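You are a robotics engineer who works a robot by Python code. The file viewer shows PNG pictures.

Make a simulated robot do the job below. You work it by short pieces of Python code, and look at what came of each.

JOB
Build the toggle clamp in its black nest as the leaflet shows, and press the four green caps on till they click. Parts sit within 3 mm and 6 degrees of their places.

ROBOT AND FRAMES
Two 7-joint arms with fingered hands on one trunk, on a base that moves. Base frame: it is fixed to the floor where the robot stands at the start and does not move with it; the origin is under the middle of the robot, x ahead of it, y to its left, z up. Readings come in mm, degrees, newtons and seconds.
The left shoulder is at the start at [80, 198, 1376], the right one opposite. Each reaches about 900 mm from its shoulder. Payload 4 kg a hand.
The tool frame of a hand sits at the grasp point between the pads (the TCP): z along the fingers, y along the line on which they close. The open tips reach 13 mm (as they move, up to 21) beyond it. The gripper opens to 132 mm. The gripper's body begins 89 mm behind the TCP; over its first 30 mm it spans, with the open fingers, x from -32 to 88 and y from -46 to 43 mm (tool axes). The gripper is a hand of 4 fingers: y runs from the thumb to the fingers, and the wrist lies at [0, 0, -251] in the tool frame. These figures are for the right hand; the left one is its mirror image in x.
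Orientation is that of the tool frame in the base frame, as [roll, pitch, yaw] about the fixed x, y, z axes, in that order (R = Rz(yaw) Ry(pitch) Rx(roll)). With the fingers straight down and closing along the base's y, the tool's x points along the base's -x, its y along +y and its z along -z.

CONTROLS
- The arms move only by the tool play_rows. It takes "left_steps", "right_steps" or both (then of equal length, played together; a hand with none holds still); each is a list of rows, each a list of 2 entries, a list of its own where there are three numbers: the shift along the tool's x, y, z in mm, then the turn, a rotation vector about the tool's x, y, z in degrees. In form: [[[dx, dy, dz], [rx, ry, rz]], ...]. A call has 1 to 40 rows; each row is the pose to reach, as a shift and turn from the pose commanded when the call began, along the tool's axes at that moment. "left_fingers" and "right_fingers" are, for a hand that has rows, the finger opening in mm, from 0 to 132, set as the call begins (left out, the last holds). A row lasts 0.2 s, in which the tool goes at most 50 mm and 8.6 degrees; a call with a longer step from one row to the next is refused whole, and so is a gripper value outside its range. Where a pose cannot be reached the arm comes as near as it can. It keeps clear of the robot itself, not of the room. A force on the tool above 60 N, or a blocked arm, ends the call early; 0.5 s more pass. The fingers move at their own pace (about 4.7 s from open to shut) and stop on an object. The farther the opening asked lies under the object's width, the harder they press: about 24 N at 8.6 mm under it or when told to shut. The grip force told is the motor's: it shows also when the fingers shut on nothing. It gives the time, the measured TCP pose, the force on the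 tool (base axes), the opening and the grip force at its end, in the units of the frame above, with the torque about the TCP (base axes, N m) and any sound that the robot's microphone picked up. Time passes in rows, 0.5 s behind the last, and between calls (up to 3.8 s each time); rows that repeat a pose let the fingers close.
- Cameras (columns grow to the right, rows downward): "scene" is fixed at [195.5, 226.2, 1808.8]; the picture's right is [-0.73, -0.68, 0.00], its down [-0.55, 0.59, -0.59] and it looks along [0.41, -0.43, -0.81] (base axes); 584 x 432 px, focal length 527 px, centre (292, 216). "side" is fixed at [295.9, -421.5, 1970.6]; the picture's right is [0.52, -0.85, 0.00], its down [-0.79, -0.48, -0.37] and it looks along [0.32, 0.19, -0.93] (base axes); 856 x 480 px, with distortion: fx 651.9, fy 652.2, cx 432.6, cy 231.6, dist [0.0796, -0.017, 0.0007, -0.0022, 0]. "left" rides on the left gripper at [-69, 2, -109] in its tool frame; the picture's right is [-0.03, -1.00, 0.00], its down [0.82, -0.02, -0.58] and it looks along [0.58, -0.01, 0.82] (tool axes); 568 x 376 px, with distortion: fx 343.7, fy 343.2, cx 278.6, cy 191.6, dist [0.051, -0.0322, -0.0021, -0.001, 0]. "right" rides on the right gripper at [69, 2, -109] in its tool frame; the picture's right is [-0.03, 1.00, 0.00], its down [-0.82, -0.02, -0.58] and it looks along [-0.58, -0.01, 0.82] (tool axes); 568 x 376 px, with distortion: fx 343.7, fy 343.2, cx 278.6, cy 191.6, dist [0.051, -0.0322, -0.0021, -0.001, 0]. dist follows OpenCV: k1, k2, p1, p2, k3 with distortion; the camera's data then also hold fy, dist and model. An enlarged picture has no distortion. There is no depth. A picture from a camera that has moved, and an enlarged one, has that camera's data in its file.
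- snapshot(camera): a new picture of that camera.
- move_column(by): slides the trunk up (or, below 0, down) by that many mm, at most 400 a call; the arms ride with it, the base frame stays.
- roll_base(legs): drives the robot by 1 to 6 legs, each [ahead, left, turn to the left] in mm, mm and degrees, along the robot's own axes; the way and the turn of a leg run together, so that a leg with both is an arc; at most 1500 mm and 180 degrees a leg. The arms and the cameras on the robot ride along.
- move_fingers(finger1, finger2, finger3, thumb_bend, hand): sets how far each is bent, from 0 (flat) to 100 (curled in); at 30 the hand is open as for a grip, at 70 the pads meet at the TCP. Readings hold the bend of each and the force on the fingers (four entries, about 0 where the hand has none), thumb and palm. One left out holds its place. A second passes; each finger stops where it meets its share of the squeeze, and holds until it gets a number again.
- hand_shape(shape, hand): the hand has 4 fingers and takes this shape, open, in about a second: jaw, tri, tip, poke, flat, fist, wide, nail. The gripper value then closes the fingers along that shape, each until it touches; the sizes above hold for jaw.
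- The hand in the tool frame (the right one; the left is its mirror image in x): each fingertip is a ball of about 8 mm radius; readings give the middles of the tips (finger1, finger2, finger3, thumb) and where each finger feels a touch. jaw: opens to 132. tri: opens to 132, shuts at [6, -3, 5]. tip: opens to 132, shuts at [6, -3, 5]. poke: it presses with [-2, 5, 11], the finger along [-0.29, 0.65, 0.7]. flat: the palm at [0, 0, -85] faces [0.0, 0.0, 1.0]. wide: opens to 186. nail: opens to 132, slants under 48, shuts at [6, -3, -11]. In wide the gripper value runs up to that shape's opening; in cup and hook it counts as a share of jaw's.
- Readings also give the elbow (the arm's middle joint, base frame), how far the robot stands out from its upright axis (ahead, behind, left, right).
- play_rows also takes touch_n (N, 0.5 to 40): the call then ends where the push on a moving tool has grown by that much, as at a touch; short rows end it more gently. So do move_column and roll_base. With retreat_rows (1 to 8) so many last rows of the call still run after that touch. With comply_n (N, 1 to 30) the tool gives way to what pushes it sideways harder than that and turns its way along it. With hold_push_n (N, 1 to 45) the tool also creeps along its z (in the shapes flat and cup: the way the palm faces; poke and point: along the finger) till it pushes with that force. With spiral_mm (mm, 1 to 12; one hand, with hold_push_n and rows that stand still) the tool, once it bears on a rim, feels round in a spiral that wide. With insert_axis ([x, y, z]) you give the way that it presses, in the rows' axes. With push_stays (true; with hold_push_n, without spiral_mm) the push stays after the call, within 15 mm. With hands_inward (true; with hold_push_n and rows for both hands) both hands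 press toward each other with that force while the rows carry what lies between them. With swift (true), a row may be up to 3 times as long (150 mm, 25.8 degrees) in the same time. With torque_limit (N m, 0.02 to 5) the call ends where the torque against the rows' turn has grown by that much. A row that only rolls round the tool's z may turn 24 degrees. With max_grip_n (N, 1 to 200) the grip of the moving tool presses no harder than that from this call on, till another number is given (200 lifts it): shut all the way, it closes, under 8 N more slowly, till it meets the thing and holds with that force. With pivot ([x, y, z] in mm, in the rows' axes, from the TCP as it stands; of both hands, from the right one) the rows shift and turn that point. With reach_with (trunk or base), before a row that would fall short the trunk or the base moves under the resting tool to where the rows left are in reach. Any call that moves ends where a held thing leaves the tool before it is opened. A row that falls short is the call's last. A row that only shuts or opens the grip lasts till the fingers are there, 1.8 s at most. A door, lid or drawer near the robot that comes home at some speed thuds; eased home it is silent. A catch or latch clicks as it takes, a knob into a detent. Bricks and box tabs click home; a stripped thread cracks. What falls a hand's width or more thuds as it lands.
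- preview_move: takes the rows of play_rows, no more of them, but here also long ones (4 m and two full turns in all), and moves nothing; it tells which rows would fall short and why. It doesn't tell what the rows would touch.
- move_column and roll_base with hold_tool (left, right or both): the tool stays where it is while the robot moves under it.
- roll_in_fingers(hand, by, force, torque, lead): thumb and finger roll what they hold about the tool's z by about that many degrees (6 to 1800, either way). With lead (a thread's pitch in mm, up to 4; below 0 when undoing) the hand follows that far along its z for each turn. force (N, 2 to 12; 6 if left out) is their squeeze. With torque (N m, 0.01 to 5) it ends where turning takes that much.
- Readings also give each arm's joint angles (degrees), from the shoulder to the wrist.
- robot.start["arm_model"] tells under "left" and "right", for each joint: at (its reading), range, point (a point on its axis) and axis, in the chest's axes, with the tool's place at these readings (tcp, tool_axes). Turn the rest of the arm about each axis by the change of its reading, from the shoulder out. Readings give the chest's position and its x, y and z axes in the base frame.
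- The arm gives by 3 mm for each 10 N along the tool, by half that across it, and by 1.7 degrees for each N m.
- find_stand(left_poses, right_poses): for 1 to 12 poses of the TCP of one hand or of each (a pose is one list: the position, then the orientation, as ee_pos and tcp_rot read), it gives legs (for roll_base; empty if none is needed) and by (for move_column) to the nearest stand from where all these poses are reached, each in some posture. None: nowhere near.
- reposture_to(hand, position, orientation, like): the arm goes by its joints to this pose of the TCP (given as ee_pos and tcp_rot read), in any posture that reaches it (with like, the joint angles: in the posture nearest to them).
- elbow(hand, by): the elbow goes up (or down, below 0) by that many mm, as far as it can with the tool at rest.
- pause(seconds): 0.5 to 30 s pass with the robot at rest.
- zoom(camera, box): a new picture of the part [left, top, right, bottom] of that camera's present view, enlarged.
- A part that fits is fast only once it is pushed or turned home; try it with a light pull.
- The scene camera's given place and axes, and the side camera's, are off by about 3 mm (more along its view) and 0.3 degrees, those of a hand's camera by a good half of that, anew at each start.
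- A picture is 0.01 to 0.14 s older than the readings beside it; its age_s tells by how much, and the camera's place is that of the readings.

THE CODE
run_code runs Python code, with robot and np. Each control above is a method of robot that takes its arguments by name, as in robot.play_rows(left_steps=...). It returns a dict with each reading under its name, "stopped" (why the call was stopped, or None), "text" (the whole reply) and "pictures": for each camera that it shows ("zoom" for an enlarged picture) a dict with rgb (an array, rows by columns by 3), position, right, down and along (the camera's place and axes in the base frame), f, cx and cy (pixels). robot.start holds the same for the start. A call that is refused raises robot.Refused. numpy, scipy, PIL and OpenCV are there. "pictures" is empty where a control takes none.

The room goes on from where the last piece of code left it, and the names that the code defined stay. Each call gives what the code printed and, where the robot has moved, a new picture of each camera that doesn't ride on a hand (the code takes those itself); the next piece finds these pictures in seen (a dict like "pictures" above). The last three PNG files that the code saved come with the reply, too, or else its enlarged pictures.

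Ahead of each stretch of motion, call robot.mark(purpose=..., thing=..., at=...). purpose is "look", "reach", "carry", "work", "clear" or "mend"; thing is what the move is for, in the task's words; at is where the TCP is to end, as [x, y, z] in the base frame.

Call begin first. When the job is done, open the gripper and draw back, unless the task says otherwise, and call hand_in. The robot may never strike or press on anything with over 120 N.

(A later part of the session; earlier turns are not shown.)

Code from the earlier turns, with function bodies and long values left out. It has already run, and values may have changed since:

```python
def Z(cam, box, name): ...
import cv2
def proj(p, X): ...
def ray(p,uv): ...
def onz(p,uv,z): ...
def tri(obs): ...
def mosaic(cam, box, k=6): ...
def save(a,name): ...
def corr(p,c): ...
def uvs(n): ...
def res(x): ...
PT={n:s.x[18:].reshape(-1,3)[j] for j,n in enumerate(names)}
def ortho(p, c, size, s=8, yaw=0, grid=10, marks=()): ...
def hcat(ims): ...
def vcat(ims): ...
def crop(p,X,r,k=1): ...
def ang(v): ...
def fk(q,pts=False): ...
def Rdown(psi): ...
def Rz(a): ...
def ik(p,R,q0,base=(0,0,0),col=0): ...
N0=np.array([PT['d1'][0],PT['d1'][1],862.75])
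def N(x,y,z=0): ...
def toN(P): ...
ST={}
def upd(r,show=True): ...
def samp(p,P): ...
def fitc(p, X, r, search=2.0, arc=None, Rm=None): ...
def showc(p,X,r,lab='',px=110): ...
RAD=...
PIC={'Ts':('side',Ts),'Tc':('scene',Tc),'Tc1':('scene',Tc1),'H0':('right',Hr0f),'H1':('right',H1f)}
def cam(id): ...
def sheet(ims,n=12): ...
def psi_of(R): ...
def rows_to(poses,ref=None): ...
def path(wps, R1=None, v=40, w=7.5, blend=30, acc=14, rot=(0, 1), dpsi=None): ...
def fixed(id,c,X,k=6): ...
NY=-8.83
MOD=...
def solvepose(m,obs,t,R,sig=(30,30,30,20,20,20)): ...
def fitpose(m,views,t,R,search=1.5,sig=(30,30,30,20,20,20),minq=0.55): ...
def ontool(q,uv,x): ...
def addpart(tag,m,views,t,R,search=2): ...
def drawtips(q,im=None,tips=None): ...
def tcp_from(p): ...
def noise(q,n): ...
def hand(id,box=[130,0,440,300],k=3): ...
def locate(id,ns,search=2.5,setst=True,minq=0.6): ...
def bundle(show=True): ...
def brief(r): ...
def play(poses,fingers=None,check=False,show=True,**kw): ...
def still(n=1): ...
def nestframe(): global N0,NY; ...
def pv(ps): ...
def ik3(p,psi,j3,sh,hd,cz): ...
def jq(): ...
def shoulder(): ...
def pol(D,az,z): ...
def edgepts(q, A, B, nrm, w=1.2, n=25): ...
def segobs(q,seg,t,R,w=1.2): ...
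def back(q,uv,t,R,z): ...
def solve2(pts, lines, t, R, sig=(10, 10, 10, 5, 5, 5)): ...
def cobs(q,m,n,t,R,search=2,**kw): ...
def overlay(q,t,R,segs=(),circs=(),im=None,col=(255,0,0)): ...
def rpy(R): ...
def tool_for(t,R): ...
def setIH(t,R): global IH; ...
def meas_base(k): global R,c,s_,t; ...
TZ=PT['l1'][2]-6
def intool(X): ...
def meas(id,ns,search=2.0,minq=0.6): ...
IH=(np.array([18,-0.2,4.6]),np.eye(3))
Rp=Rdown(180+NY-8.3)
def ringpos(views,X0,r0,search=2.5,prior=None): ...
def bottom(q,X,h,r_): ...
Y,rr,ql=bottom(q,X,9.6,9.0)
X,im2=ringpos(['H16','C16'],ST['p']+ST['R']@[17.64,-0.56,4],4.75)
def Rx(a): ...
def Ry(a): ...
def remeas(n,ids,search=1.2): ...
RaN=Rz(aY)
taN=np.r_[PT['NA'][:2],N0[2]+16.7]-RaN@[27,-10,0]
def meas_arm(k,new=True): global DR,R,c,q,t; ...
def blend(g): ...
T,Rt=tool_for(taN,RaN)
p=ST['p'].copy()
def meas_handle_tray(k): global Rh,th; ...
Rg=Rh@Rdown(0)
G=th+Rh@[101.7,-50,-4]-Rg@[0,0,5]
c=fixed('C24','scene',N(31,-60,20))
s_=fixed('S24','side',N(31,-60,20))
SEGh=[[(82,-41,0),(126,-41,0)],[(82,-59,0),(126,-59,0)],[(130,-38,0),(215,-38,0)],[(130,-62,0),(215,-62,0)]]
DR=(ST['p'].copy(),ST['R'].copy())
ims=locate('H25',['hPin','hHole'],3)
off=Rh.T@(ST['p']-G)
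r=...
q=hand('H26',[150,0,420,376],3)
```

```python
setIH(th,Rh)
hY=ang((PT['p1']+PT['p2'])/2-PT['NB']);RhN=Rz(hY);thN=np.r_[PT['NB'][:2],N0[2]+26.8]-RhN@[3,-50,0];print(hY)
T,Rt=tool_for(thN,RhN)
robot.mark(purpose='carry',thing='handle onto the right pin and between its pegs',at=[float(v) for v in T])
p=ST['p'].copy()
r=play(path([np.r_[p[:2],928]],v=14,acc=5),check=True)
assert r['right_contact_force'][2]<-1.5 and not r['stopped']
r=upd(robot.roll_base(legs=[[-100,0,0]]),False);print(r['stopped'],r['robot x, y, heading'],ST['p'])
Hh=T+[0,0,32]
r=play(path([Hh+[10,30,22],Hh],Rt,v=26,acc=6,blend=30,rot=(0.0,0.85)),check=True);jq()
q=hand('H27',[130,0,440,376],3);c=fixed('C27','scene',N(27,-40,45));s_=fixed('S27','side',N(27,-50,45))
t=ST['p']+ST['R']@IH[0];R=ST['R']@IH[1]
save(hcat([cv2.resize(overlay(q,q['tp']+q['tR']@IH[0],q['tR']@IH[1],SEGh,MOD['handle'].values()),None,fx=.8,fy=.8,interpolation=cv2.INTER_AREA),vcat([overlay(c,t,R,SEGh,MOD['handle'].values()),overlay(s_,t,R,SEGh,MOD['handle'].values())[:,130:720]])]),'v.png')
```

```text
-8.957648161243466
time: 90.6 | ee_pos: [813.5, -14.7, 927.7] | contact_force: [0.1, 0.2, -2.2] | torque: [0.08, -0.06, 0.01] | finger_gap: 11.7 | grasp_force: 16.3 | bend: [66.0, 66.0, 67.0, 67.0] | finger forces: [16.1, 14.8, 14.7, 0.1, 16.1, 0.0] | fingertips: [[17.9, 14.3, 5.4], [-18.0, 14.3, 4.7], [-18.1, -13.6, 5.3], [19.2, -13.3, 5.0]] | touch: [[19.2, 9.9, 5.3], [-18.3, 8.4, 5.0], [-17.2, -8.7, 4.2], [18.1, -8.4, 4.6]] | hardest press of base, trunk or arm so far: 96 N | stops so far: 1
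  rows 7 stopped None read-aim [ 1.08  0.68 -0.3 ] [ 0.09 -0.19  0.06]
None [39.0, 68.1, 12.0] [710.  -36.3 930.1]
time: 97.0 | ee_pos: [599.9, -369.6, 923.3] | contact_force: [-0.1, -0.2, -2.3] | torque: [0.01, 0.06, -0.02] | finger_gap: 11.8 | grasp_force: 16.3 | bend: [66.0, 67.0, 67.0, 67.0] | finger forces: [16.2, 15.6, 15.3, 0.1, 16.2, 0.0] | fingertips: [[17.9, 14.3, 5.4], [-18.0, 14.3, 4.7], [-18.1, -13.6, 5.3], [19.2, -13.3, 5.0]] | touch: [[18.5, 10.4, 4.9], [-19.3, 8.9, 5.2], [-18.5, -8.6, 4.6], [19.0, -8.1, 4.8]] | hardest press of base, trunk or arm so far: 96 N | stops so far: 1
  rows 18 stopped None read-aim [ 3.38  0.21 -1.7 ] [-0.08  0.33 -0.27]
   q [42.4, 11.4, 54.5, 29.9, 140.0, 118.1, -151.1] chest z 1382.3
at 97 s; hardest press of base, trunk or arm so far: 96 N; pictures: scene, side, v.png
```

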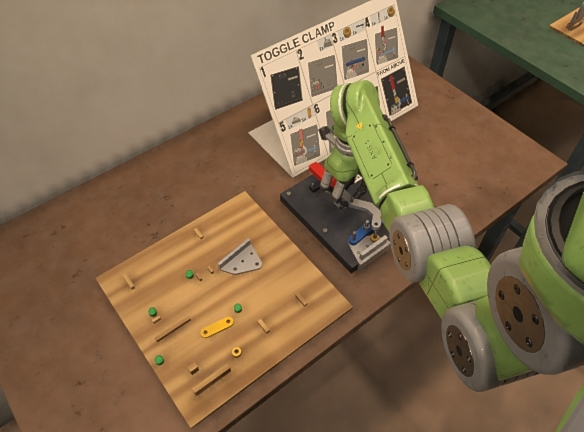

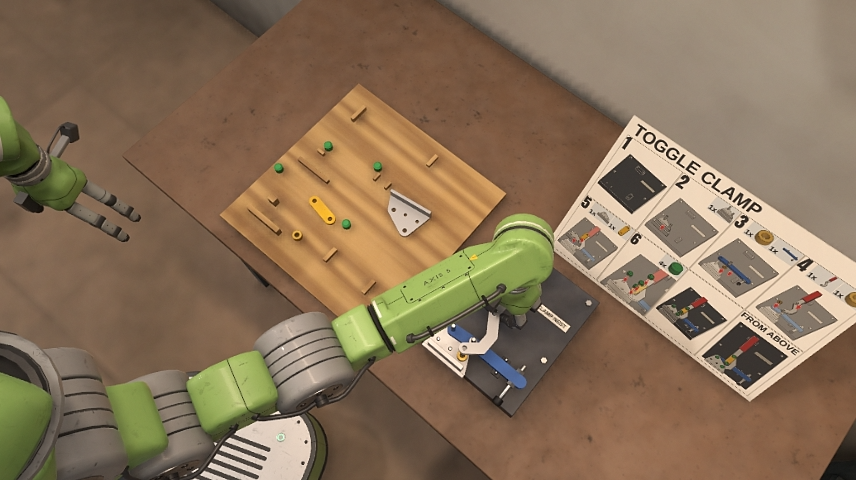

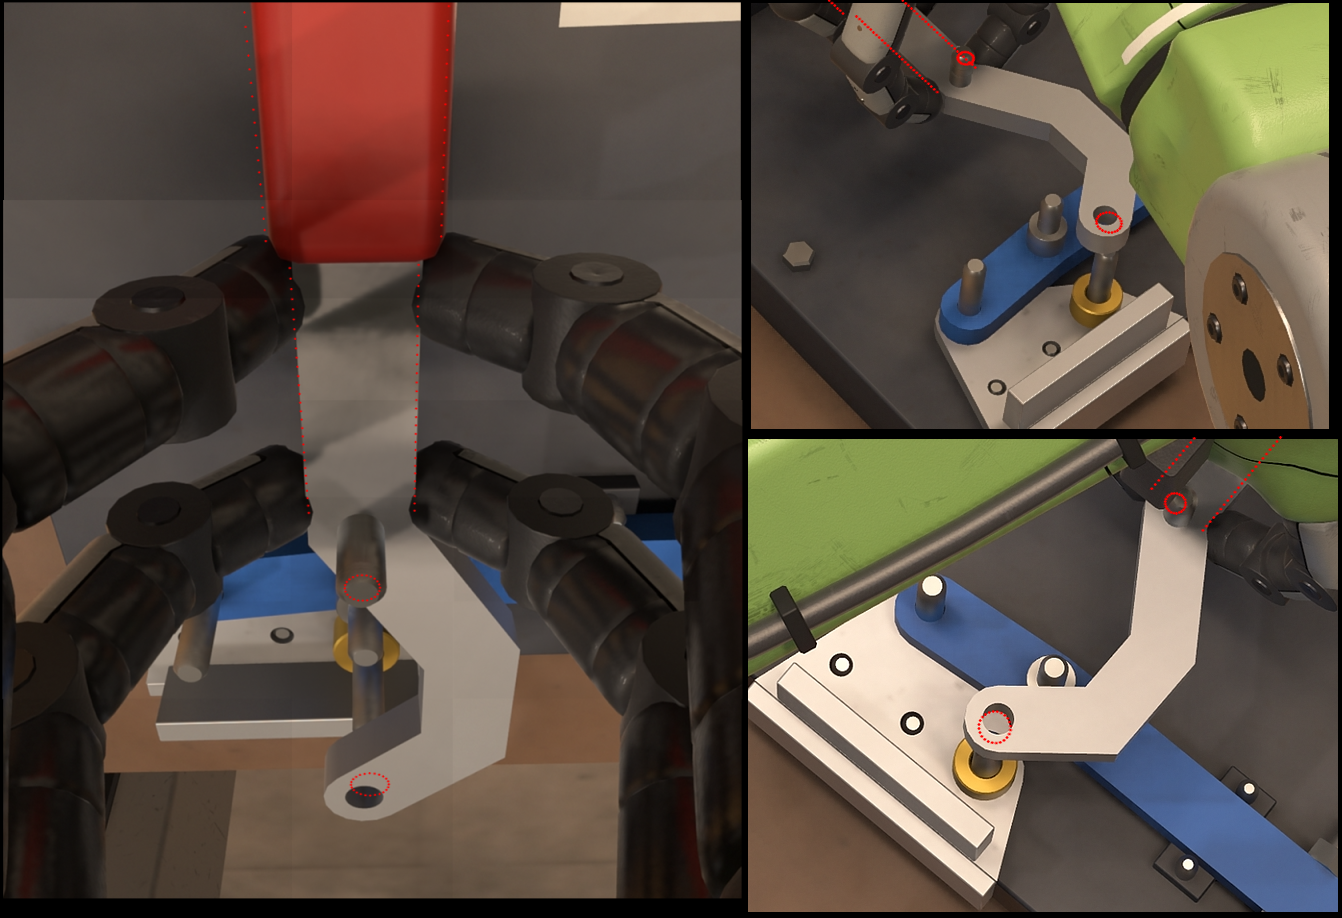

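```python
def meas_handle(k,new=True,sr=2):
    global t,R,q,c,s_,DR
    DR=(ST['p'].copy(),ST['R'].copy())
    if new:hand('H'+k,[150,100,420,376],3);fixed('C'+k,'scene',N(27,-40,45));fixed('S'+k,'side',N(35,-50,45))
    c=cam('C'+k);s_=cam('S'+k);ims=locate('H'+k,['NA','NC','d2'],3);q=cam('H'+k)
    t=ST['p']+ST['R']@IH[0];R=ST['R']@IH[1]
    sq=[[(94,-41,0),(112,-41,0)],[(94,-59,0),(112,-59,0)]];sf=[[(19,-80,0),(47,-80,0)]]
    t,R=solve2(cobs(c,'handle','B',t,R,sr)+cobs(s_,'handle','B',t,R,sr)+cobs(q,'handle','D',t,R,sr),[(q,sg,segobs(q,sg,t,R,1.2)) for sg in sq],t,R,sig=(2,2,3,1,2,2))
    t,R=solve2(sum([cobs(v,'handle',n,t,R,1.2) for v in (c,s_,q) for n in 'BD'],[]),[(q,sg,segobs(q,sg,t,R,0.7)) for sg in sq+SEGh2],t,R)
    print('hole-pin',Rz(-NY)@(t+R@[3,-50,-10]-PT['NB']),'turn',rpy(RhN.T@R),'at pegs',toN(t+R@[193.6,-50,0]))
    setIH(t,R);save(hcat([overlay(s_,t,R,SEGh2,MOD['handle'].values()),vcat(ims)]),'v.png')
q25=cam('H25');SEGh2=[[back(q25,u,th,Rh,0) for u in segobs(q25,[(19,-80,0),(47,-80,0)],th,Rh,1.5)]];print(SEGh2)
meas_handle('27',False,3.5)
blend(0.8)
T,Rt=tool_for(thN,RhN)
r=play(path([T+[0,0,27.5]],Rt,v=2,acc=2),touch_n=4,show=False)
meas_handle('28')
```

```text
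[[array([ 19.  , -80.09,   0.  ]), array([ 47.  , -80.09,   0.  ])]]
locate ['NA', 'NC', 'd2'] res [-0.05 -0.01  0.04  0.02  0.01 -0.02] tcp [ 599.73 -370.8   923.51] vs est [ 1.51 -1.1  -0.64]
  B r=4.20 q=0.98  B r=4.27 q=1.00  D r=2.86 q=0.58  res [-0.05 -0.02 -0.01  0.05 -0.    0.01  0.03 -0.   -0.01 -0.01] sd [0.06 0.05 0.25 0.23 0.12 0.04]
  B r=4.20 q=1.00  D r=2.69 q=0.73  B r=4.26 q=0.99  D r=2.76 q=0.61  B r=4.21 q=1.00  D r=2.80 q=0.53  res [-0.08 -0.06  0.02 -0.02 -0.05 -0.02 -0.06  0.06  0.04 -0.02  0.02  0.03 -0.04 -0.04  0.03  0.02] sd [0.04 0.03 0.17 0.18 0.09 0.03]
hole-pin [3.3  1.25 8.57] turn [ 0.64  1.31 -1.01] at pegs [196.97 -52.06  56.5 ]
  rows 4 stopped None read-aim [ 0.81  1.18 -0.4 ] [-0.05  0.14 -0.07]
locate ['NA', 'NC', 'd2'] res [-0.02  0.02  0.   -0.01  0.02 -0.02] tcp [ 596.72 -369.43  919.  ] vs est [ 0.21  0.07 -0.14]
  B r=4.20 q=1.00  B r=4.26 q=0.97  D r=2.72 q=0.72  res [-0.03 -0.02 -0.01  0.03  0.01  0.01  0.03  0.01 -0.03 -0.02] sd [0.06 0.05 0.25 0.24 0.12 0.04]
  B r=4.19 q=0.99  D r=2.70 q=0.80  B r=4.26 q=0.96  D r=2.73 q=0.64  B r=4.21 q=1.00  D r=2.73 q=0.70  res [-0.08 -0.04  0.05 -0.04 -0.06 -0.05 -0.2   0.04  0.04 -0.02  0.05 -0.04  0.01  0.02 -0.05 -0.05  0.05  0.05] sd [0.04 0.03 0.16 0.16 0.06 0.03]
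hole-pin [0.14 0.24 1.79] turn [-0.41 -0.06  0.01] at pegs [193.65 -49.51  54.29]
at 98 s; hardest press of base, trunk or arm so far: 96 N; pictures: scene, side, v.png
```

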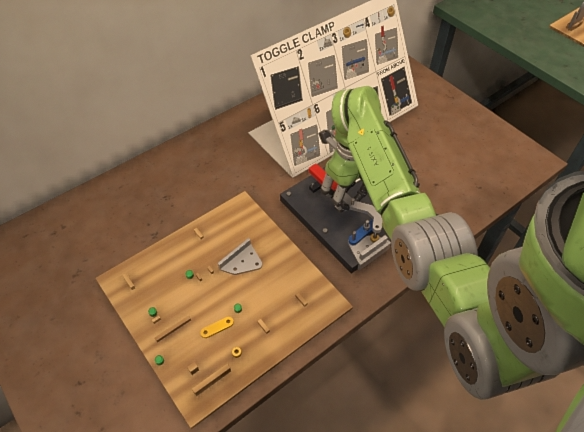

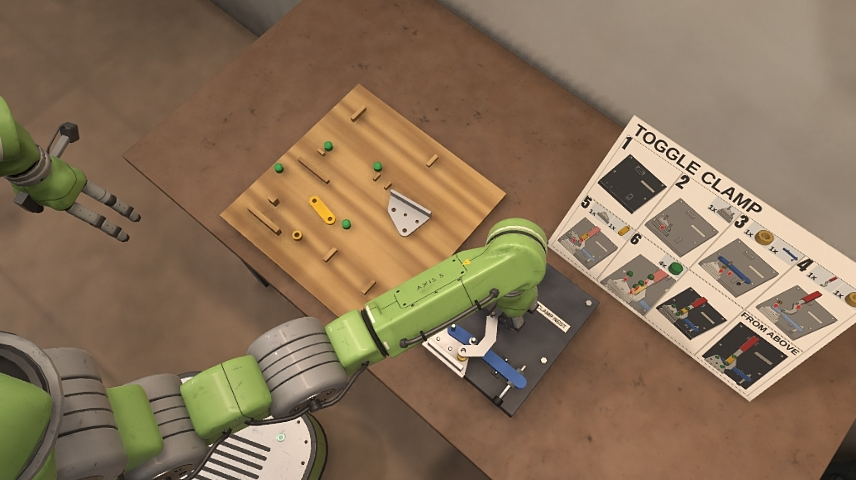

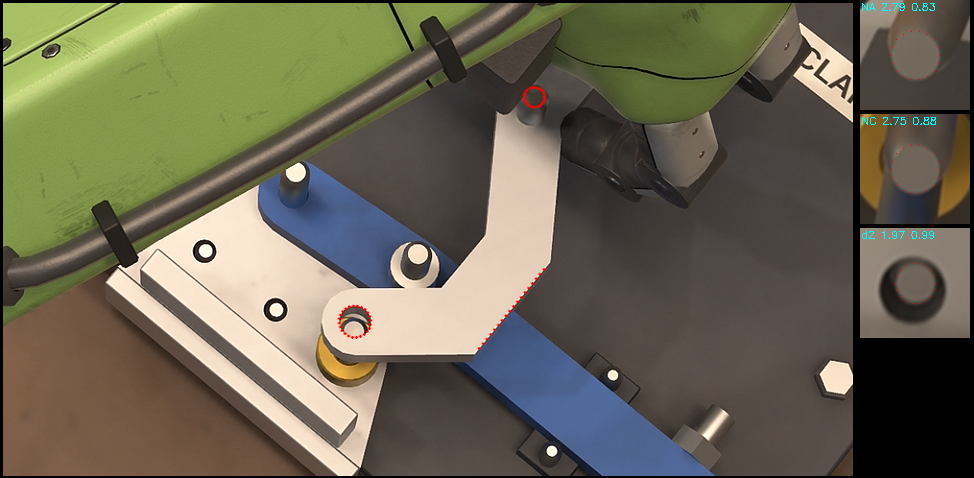

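```python
blend(0.6);T,Rt=tool_for(thN,RhN)
r=play([(T+[0,0,z],Rt) for z in (26.7,25.6,24.4,23,21.3,19.3,17,14.5,12.3,10.5,9,7.5,6,4.5,3,1.6,0.4,-0.6)],touch_n=6)
print(ST['p']-T)
meas_handle('29')
save(hcat([s_['rgb'],c['rgb']]),'v.png')
```

```text
time: 102.2 | ee_pos: [595.6, -368.2, 892.2] | contact_force: [1.6, -0.5, -1.9] | torque: [0.03, 0.06, 0.04] | finger_gap: 12.0 | grasp_force: 17.3 | bend: [66.0, 67.0, 67.0, 67.0] | finger forces: [16.7, 16.3, 15.1, 0.0, 17.0, 0.0] | fingertips: [[17.9, 14.3, 5.4], [-18.0, 14.3, 4.7], [-18.1, -13.6, 5.3], [19.2, -13.3, 5.0]] | touch: [[19.4, 10.2, 5.4], [-19.7, 9.2, 5.5], [-17.6, -9.0, 4.9], [19.2, -8.2, 4.2]] | hardest press of base, trunk or arm so far: 96 N | stops so far: 1
  rows 18 stopped None read-aim [-0.94  1.53  1.19] [ 0.05 -0.17 -0.14]
[-0.14  0.23 -0.42]
locate ['NA', 'NC', 'd2'] res [-0.09 -0.01  0.02  0.02  0.08 -0.01] tcp [ 596.77 -369.37  892.19] vs est [0.36 0.13 1.  ]
  B r=4.27 q=0.72  B r=4.31 q=0.66  D r=2.76 q=0.68  res [-0.04 -0.01  0.01  0.02  0.01  0.03  0.11  0.09 -0.1  -0.11] sd [0.06 0.05 0.27 0.25 0.12 0.04]
  B r=4.28 q=0.71  D r=2.72 q=0.77  B r=4.32 q=0.66  D r=2.98 q=0.41  B r=4.34 q=0.53  D r=2.77 q=0.68  res [-0.03 -0.03 -0.14  0.06  0.03  0.03  0.09  0.12  0.1   0.11 -0.07 -0.07 -0.03 -0.03] sd [0.05 0.05 0.24 0.21 0.12 0.04]
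hole-pin [ -0.45  -0.09 -25.53] turn [-0.22 -0.11  0.23] at pegs [193.06 -49.14  27.13]
at 102 s; hardest press of base, trunk or arm so far: 96 N; pictures: scene, side, v.png
```

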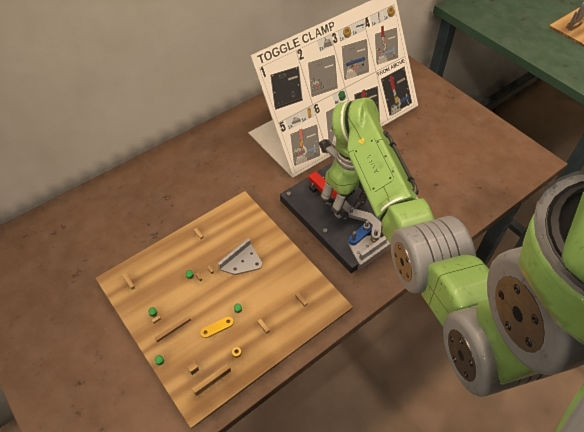

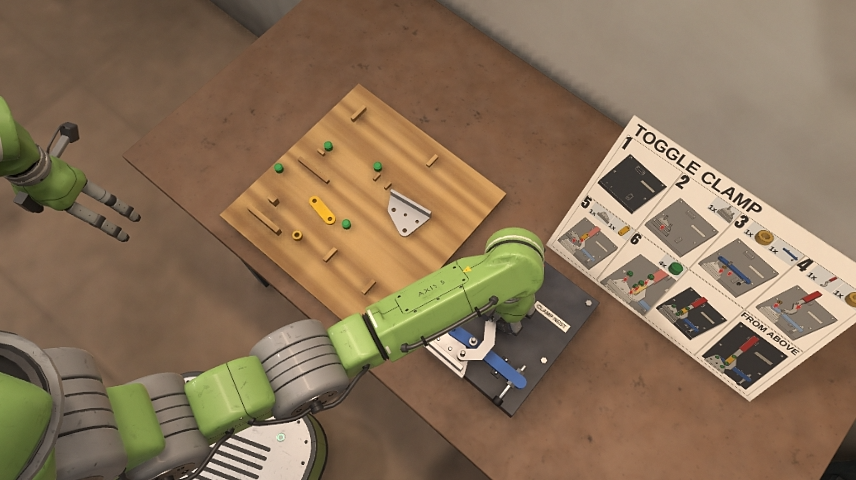

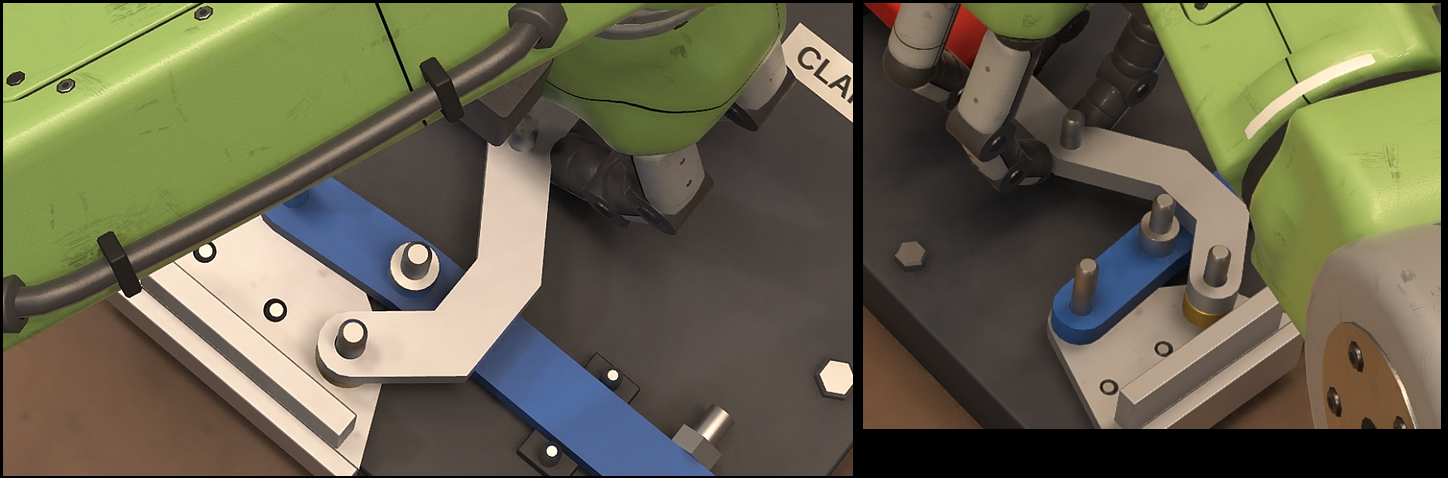

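```python
PIC['St']=('side',mosaic('side',[235,130,445,260]));PIC['Ct']=('scene',mosaic('scene',[140,230,280,400]))
for n in ('s1','cap1','cap2','cap3','cap4','l1','l2','tA','tB','t1','t2'):remeas(n,['St','Ct'],2)
im=ortho(cam('St'),[630,-10,TZ],(340,260),3.5,grid=20)
save(im,'v.png')
```

```text
s1 nest [-18.14 322.58  -5.29] moved [ 0.03  0.01 -0.05] [0.04 0.04]
cap1 nest [152.86 407.14  -0.99] moved [ 0.05  0.01 -0.07] [0. 0.]
cap2 nest [181.45 304.77  -0.95] moved [ 0.03 -0.   -0.01] [0. 0.]
cap3 nest [ 57.51 445.74  -0.93] moved [-0.   -0.01 -0.03] [0.01 0.01]
cap4 nest [ 55.67 269.2   -0.91] moved [ 0.04 -0.02 -0.03] [0.01 0.01]
l1 nest [ 52.15 347.47  -9.46] moved [ 0.02 -0.02 -0.04] [0.01 0.01]
l2 nest [ 44.16 300.09  -9.43] moved [ 0.03 -0.03 -0.02] [0. 0.]
tA nest [116.27 179.37  -9.41] moved [ 0.03  0.01 -0.02] [0.01 0.01]
tB nest [134.38 222.4   -9.47] moved [ 0.08 -0.   -0.09] [0.01 0.01]
t1 nest [144.43 173.29  -9.42] moved [ 0.05  0.02 -0.03] [0. 0.]
t2 nest [140.73 199.06  -9.43] moved [ 0.04  0.02 -0.04] [0. 0.]
at 102 s; hardest press of base, trunk or arm so far: 96 N; pictures: v.png
```

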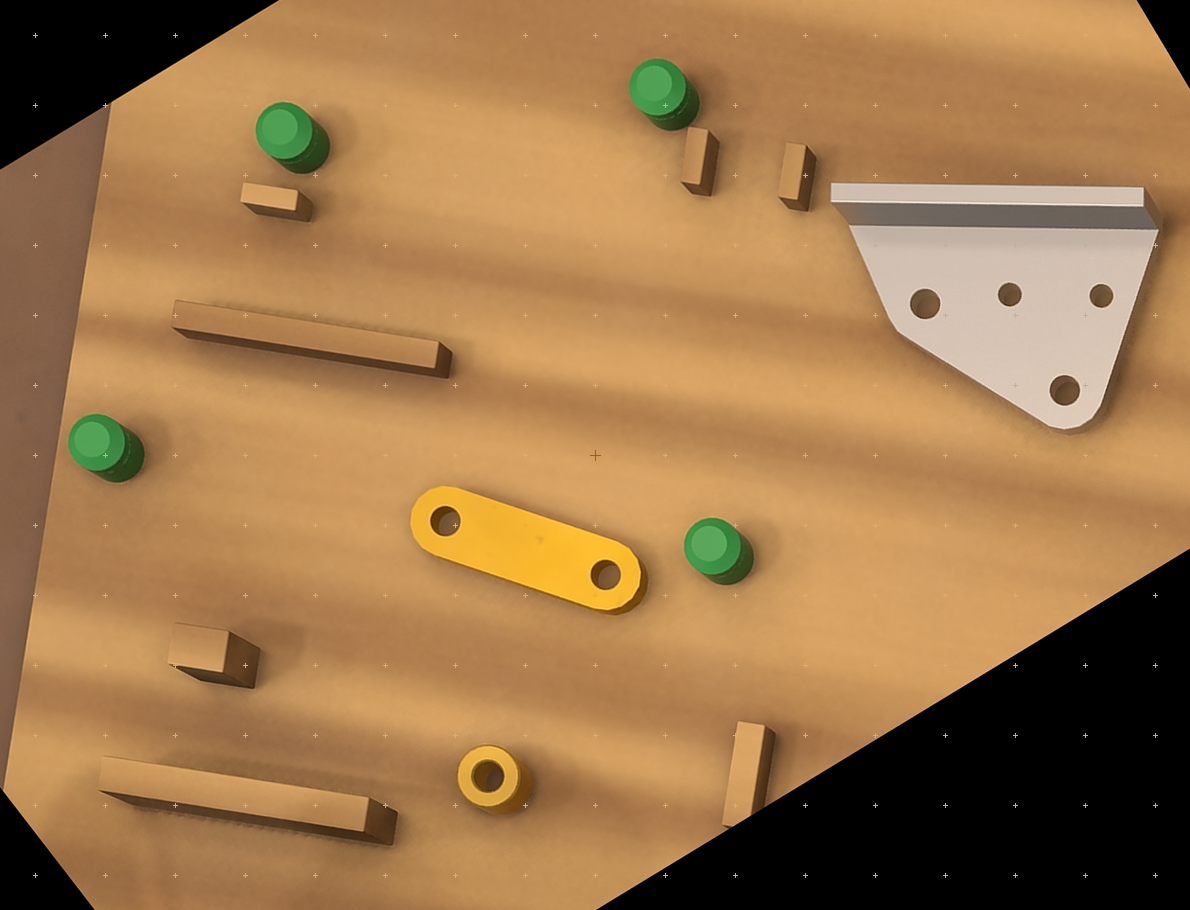

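```python
p=ST['p'].copy()
robot.mark(purpose='clear',thing='handle with the red grip',at=[float(p[0]),float(p[1]),935])
r=play([(p+[0,0,-0.4],ST['R'])]*2,fingers=26,show=False)
r=play(path([np.r_[p[:2],932]],v=14,acc=6),show=False)
Rg=Rdown(351);G=np.r_[PT['s1'][:2],TZ+14.6]-Rg@[18,0,0]
robot.mark(purpose='reach',thing='second brass spacer',at=[float(v) for v in G])
r=play(path([[620,-170,935],G+[40,-15,62],G+[0,0,48],G+[0,0,30]],Rg,v=26,acc=6,blend=60),check=True,show=False);jq()
DR=(ST['p'].copy(),ST['R'].copy())
q=hand('H30',[100,0,440,300],3);c=fixed('C30','scene',N(50,-50,30));s_=fixed('S30','side',N(50,-50,30))
ims=locate('H30',['s1'],3)
RAD['ND']=2.77;PT['ND']=N(79,-49.8,42.1)
for n in ('NA','NB','NC','ND'):remeas(n,['C30','S30'])
save(hcat([cv2.resize(q['rgb'],None,fx=.5,fy=.5,interpolation=cv2.INTER_AREA),c['rgb']]),'v.png')
```

```text
rows 2 stopped None read-aim [-0.77 -0.63 -0.19] [ 0.14 -0.14 -0.09]
  rows 5 stopped None read-aim [-0.47  0.47 -0.6 ] [ 0.1  -0.22  0.03]
  rows 22 stopped None read-aim [-1.37  0.86 -0.  ] [-0.1   0.02  0.3 ]
   q [-8.3, -22.9, 63.6, 60.5, 135.5, 126.0, -105.5] chest z 1381.2
locate [] res [] tcp [517.02  19.94 894.3 ] vs est [-0.77 -0.13 -0.2 ]
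NA nest [26.7  -9.89 42.16] moved [-0.02 -0.23 -0.15] [0.02 0.02]
NB nest [  2.66 -49.95  42.39] moved [-0.27 -0.04  0.1 ] [0. 0.]
NC nest [ 30.82 -49.85  42.16] moved [ 0.06 -0.04 -0.09] [0.02 0.02]
ND nest [ 78.48 -49.68  41.99] moved [-0.49  0.2  -0.11] [0.01 0.01]
at 110 s; hardest press of base, trunk or arm so far: 96 N; pictures: scene, side, v.png
```

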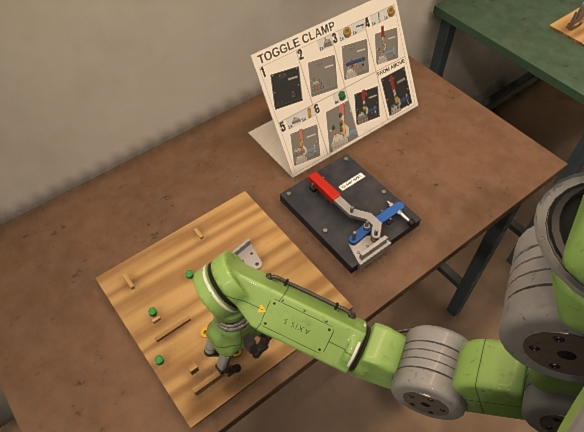

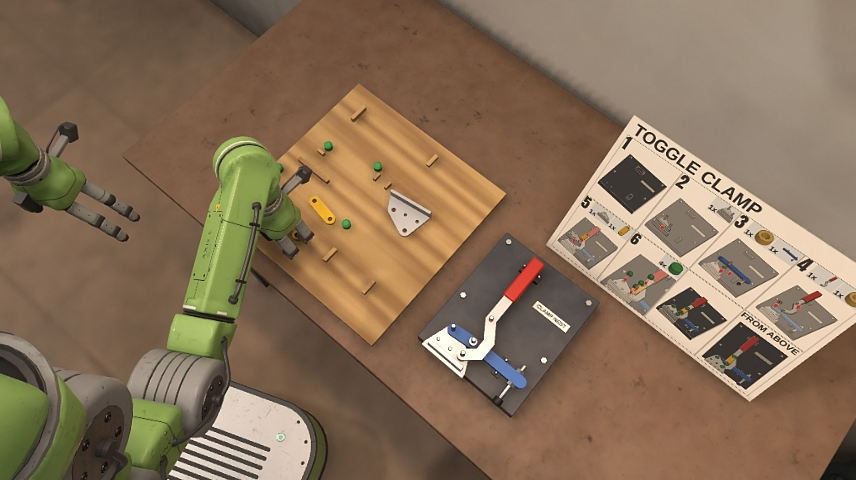

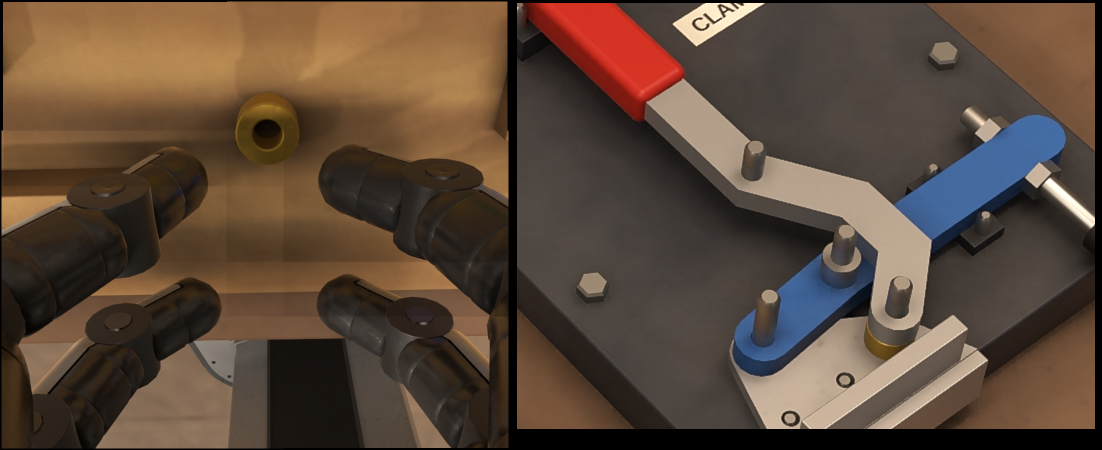

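```python
PT['s1b']=PT['s1']-[0,0,0.45];RAD['s1b']=4.3
ST['p'],ST['R']=DR[0].copy(),DR[1].copy()
ims=locate('H30',['s1b','s1'],3,minq=0.5)
q=cam('H30');a_=ang(PT['s1']-q['position']);print(fitc(q,PT['s1b'],9,2,arc=(a_-70,a_+70)),PT['s1b'],bottom(q,PT['s1'],9.6,9))
assert np.linalg.norm(ST['p']-DR[0])<2.5
blend(0.75)
r=play(path([G+[0,0,20],G],Rg,v=5,acc=2.5,blend=6,rot=(0,.5)),touch_n=3)
DR=(ST['p'].copy(),ST['R'].copy())
q=hand('H31',[150,20,420,260],3);ims+=locate('H31',['s1b','s1'],3,minq=0.5);print('spacer in tool',intool(PT['s1']))
save(hcat([cv2.resize(q['rgb'],None,fx=.6,fy=.6,interpolation=cv2.INTER_AREA),vcat(ims)]),'v.png')
```

```text
locate ['s1b'] res [0. 0.] tcp [516.75  19.94 894.39] vs est [-1.04 -0.13 -0.11]
(array([536.3 ,  16.82, 859.59]), np.float64(9.001592018412552), 0.8723404255319149) [536.25  16.82 859.59] (array([536.2 ,  16.82, 850.44]), np.float64(9.0009815227124), 0.9411764705882353)
time: 112.3 | ee_pos: [517.7, 18.7, 865.5] | contact_force: [-0.6, 0.6, 0.4] | torque: [0.0, 0.02, -0.01] | finger_gap: 24.5 | grasp_force: 0.0 | bend: [62.0, 62.0, 62.0, 63.0] | finger forces: [0.0, 0.1, 0.0, 0.1, 0.0, 0.0] | fingertips: [[17.5, 20.3, 6.2], [-18.9, 20.7, 4.2], [-18.9, -21.0, 5.2], [18.8, -20.8, 6.4]] | hardest press of base, trunk or arm so far: 96 N | stops so far: 1
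  rows 8 stopped None read-aim [-0.77 -0.94  1.  ] [-0.02 -0.1  -0.2 ]
locate ['s1b', 's1'] res [ 0.05  0.11 -0.04 -0.1 ] tcp [517.65  18.56 864.72] vs est [-0.71 -0.94  0.06]
spacer in tool [18.64 -1.23  4.68]
at 112 s; hardest press of base, trunk or arm so far: 96 N; pictures: scene, side, v.png
```

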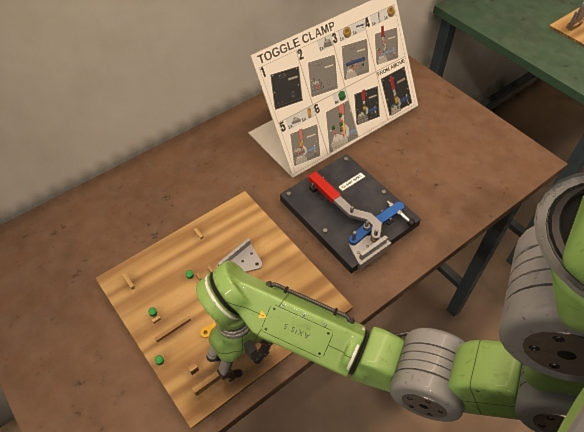

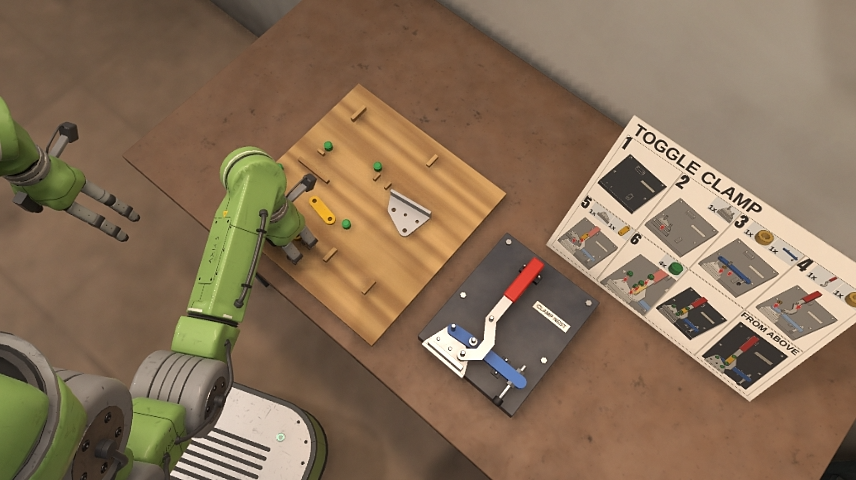

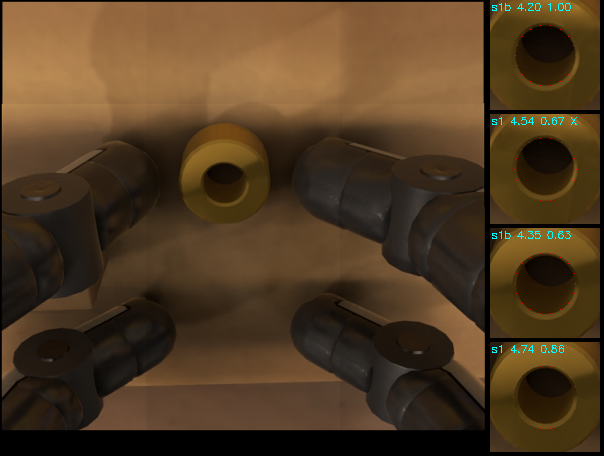

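```python
blend(0.85);G2=np.r_[G[:2],ST['p'][2]-0.2]
r=play([(G2,Rg)]*5,fingers=11,max_grip_n=8)
ff=r['right_finger forces'];assert min(ff[0],ff[4])>3
IH=(np.array([18,-0.3,4.3]),np.eye(3))
Rp=Rdown(270);Hh=PT['NA']+[0,0,14.5]-Rp@IH[0]
robot.mark(purpose='carry',thing='second brass spacer onto the left pin, over the blue arm',at=[float(Hh[0]),float(Hh[1]),896])
p=ST['p'].copy()
r=play(path([p+[0,0,58],[585,-110,940],Hh+[0,0,16],Hh],Rp,v=22,acc=6,blend=50,rot=(0.15,0.9)),check=True);jq()
DR=(ST['p'].copy(),ST['R'].copy())
q=hand('H32',[100,0,440,300],3);c=fixed('C32','scene',PT['NA']);s_=fixed('S32','side',PT['NA'])
ims=locate('H32',['d1','d2','NB','NC'],3);q=cam('H32')
X,im2=ringpos(['H32','C32','S32'],ST['p']+ST['R']@IH[0],4.75)
Y,rr,ql=bottom(q,X,9.6,9.0);print('bottom',toN(Y),rr,ql,'pin',toN(PT['NA']))
save(hcat([cv2.resize(q['rgb'],None,fx=.6,fy=.6,interpolation=cv2.INTER_AREA),c['rgb'],sheet(ims+im2,2)]),'v.png')
```

```text
time: 113.6 | ee_pos: [519.2, 19.8, 863.7] | contact_force: [0.3, -0.2, -0.1] | mean force: [0.0, 0.12, 0.22] | torque: [0.02, 0.0, -0.03] | finger_gap: 13.8 | grasp_force: 3.4 | bend: [66.0, 69.0, 69.0, 66.0] | finger forces: [3.0, 0.0, 0.0, 0.0, 3.1, 0.1] | fingertips: [[18.3, 15.3, 4.8], [-17.8, 10.6, 3.1], [-17.9, -10.7, 2.8], [19.5, -15.1, 5.1]] | touch: [[17.4, 8.7, 5.8], -, -, [16.9, -8.5, 5.9]] | hardest press of base, trunk or arm so far: 96 N | stops so far: 1
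  rows 5 stopped None read-aim [ 0.73  0.16 -0.81] [-0.02 -0.1  -0.2 ]
Traceback (most recent call last):
  File "code58", line 4, in <module>
    ff=r['right_finger forces'];assert min(ff[0],ff[4])>3
                                       ^^^^^^^^^^^^^^^^^^
AssertionError
at 114 s; hardest press of base, trunk or arm so far: 96 N; pictures: scene, side
```

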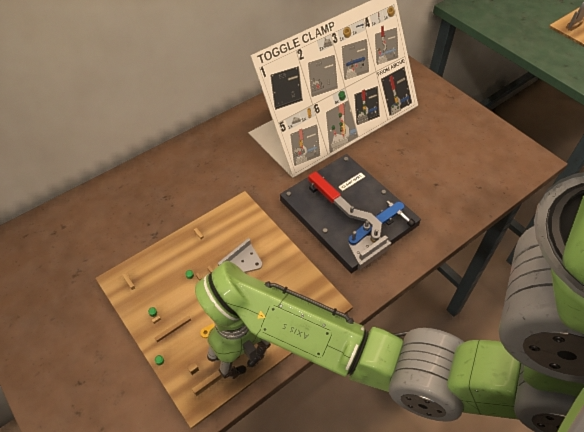

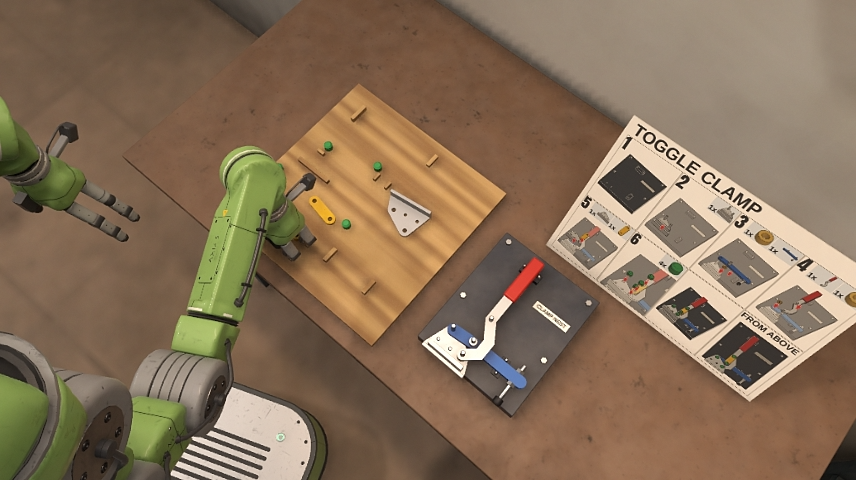

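```python
r=play(still(1),fingers=6,max_grip_n=8,show=False);ff=r['right_finger forces'];print(ff);assert min(ff[0],ff[4])>2.5
IH=(np.array([18,-0.3,4.3]),np.eye(3))
Rp=Rdown(270);Hh=PT['NA']+[0,0,14.5]-Rp@IH[0]
robot.mark(purpose='carry',thing='second brass spacer onto the left pin, over the blue arm',at=[float(Hh[0]),float(Hh[1]),896])
p=ST['p'].copy()
r=play(path([p+[0,0,58],[585,-110,940],Hh+[0,0,16],Hh],Rp,v=22,acc=6,blend=50,rot=(0.15,0.9)),check=True);jq()
DR=(ST['p'].copy(),ST['R'].copy())
q=hand('H32',[100,0,440,300],3);c=fixed('C32','scene',PT['NA']);s_=fixed('S32','side',PT['NA'])
ims=locate('H32',['d1','d2','NB','NC'],3);q=cam('H32')
X,im2=ringpos(['H32','C32','S32'],ST['p']+ST['R']@IH[0],4.75)
Y,rr,ql=bottom(q,X,9.6,9.0);print('bottom',toN(Y),rr,ql,'pin',toN(PT['NA']))
save(hcat([cv2.resize(q['rgb'],None,fx=.6,fy=.6,interpolation=cv2.INTER_AREA),c['rgb'],sheet(ims+im2,2)]),'v.png')
```

```text
rows 1 stopped None read-aim [ 0.72  0.14 -0.79] [-0.01 -0.08 -0.17]
[3.0, 0.0, 0.0, 0.0, 3.1, 0.0]
time: 119.4 | ee_pos: [529.0, -298.0, 924.3] | contact_force: [-0.6, -0.4, -0.7] | torque: [0.01, -0.02, 0.02] | finger_gap: 13.9 | grasp_force: 3.4 | bend: [66.0, 69.0, 69.0, 66.0] | finger forces: [2.9, 0.1, 0.0, 0.0, 3.0, 0.0] | fingertips: [[18.3, 15.3, 4.8], [-17.7, 10.5, 3.8], [-18.0, -10.9, 2.9], [19.5, -15.1, 5.1]] | touch: [[17.1, 9.7, 5.5], -, -, [16.5, -9.0, 5.2]] | hardest press of base, trunk or arm so far: 96 N | stops so far: 1
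  rows 22 stopped None read-aim [ 0.56  2.57 -1.98] [0.3 0.  0.3]
   q [39.2, -13.1, 59.7, 58.5, 131.3, 132.9, -76.6] chest z 1385.4
locate ['d2'] res [-0.   -0.01] tcp [ 528.8  -300.38  925.04] vs est [ 0.08 -1.09 -0.24]
ring [26.79 -8.47 55.41] res [0.03, 0.03] in tool [16.82 -0.19  4.26]
bottom [26.72 -8.47 45.81] 8.999074082188816 1.0 pin [26.7  -9.89 42.16]
at 119 s; hardest press of base, trunk or arm so far: 96 N; pictures: scene, side, v.png
```

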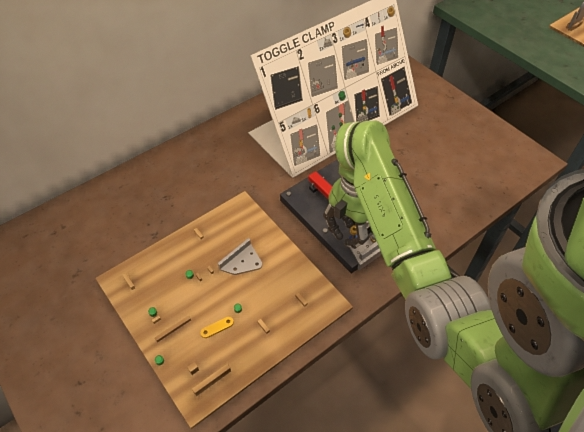

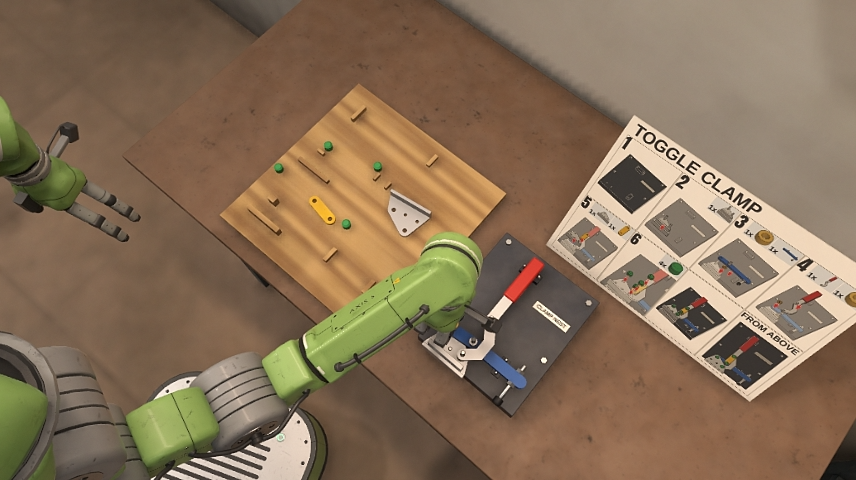

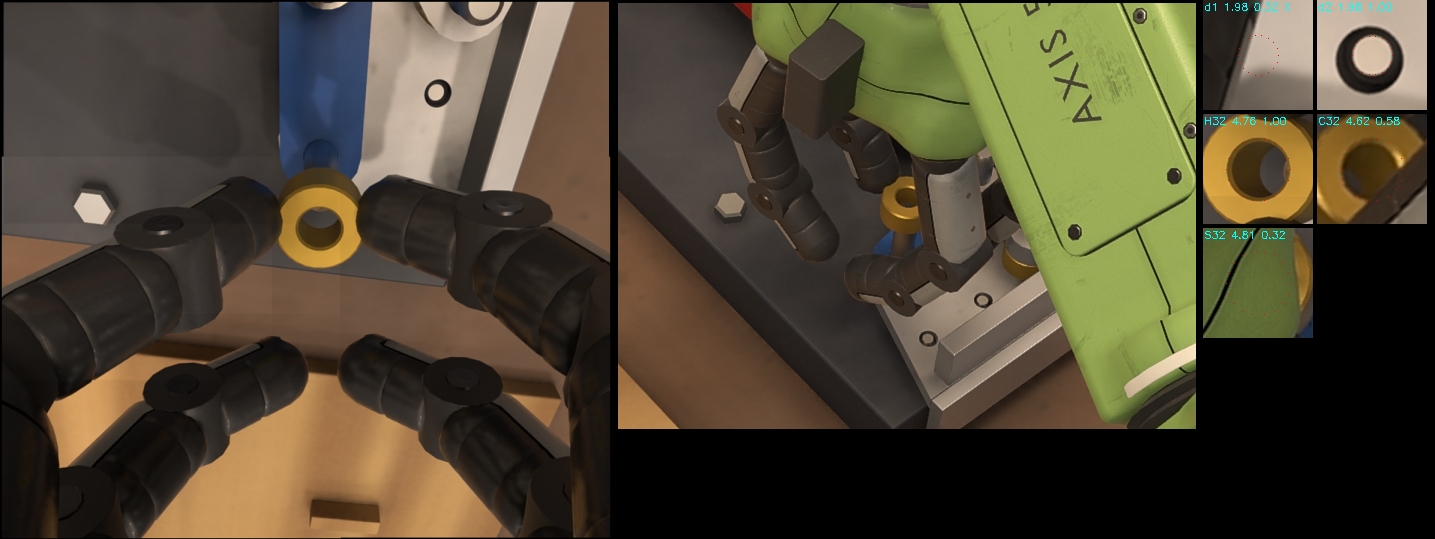

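```python
d=PT['NA']-Y;d[2]=0;p=ST['p']+d*0.95;z0=toN(X)[2]
ps=[(p+[0,0,z-z0],ST['R']) for z in (55,54,52.8,51.6,50.3,48.7,46.6,44,41,38,35,32.5,30.3,28.6,27.4,26.5)]
r=play(ps,touch_n=3)
q=hand('H33',[130,0,440,260],3);c=fixed('C33','scene',PT['NA'])
print(toN(ST['p']))
save(hcat([cv2.resize(q['rgb'],None,fx=.55,fy=.55,interpolation=cv2.INTER_AREA),c['rgb']]),'v.png')
```

```text
time: 122.8 | ee_pos: [528.4, -300.3, 897.2] | contact_force: [-0.2, -0.5, 0.9] | torque: [0.02, -0.04, 0.0] | finger_gap: 14.0 | grasp_force: 3.3 | bend: [66.0, 69.0, 69.0, 66.0] | finger forces: [3.2, 0.0, 0.0, 0.1, 2.9, 0.0] | fingertips: [[18.3, 15.3, 4.8], [-17.7, 10.5, 3.8], [-18.0, -10.9, 2.9], [19.5, -15.1, 5.1]] | touch: [[17.1, 9.8, 5.0], -, -, [16.0, -9.4, 4.6]] | hardest press of base, trunk or arm so far: 96 N | stops so far: 1
  rows 16 stopped None read-aim [-0.17  1.41  1.07] [ 0.14 -0.05  0.06]
[23.84  6.94 30.97]
at 123 s; hardest press of base, trunk or arm so far: 96 N; pictures: scene, side, v.png
```

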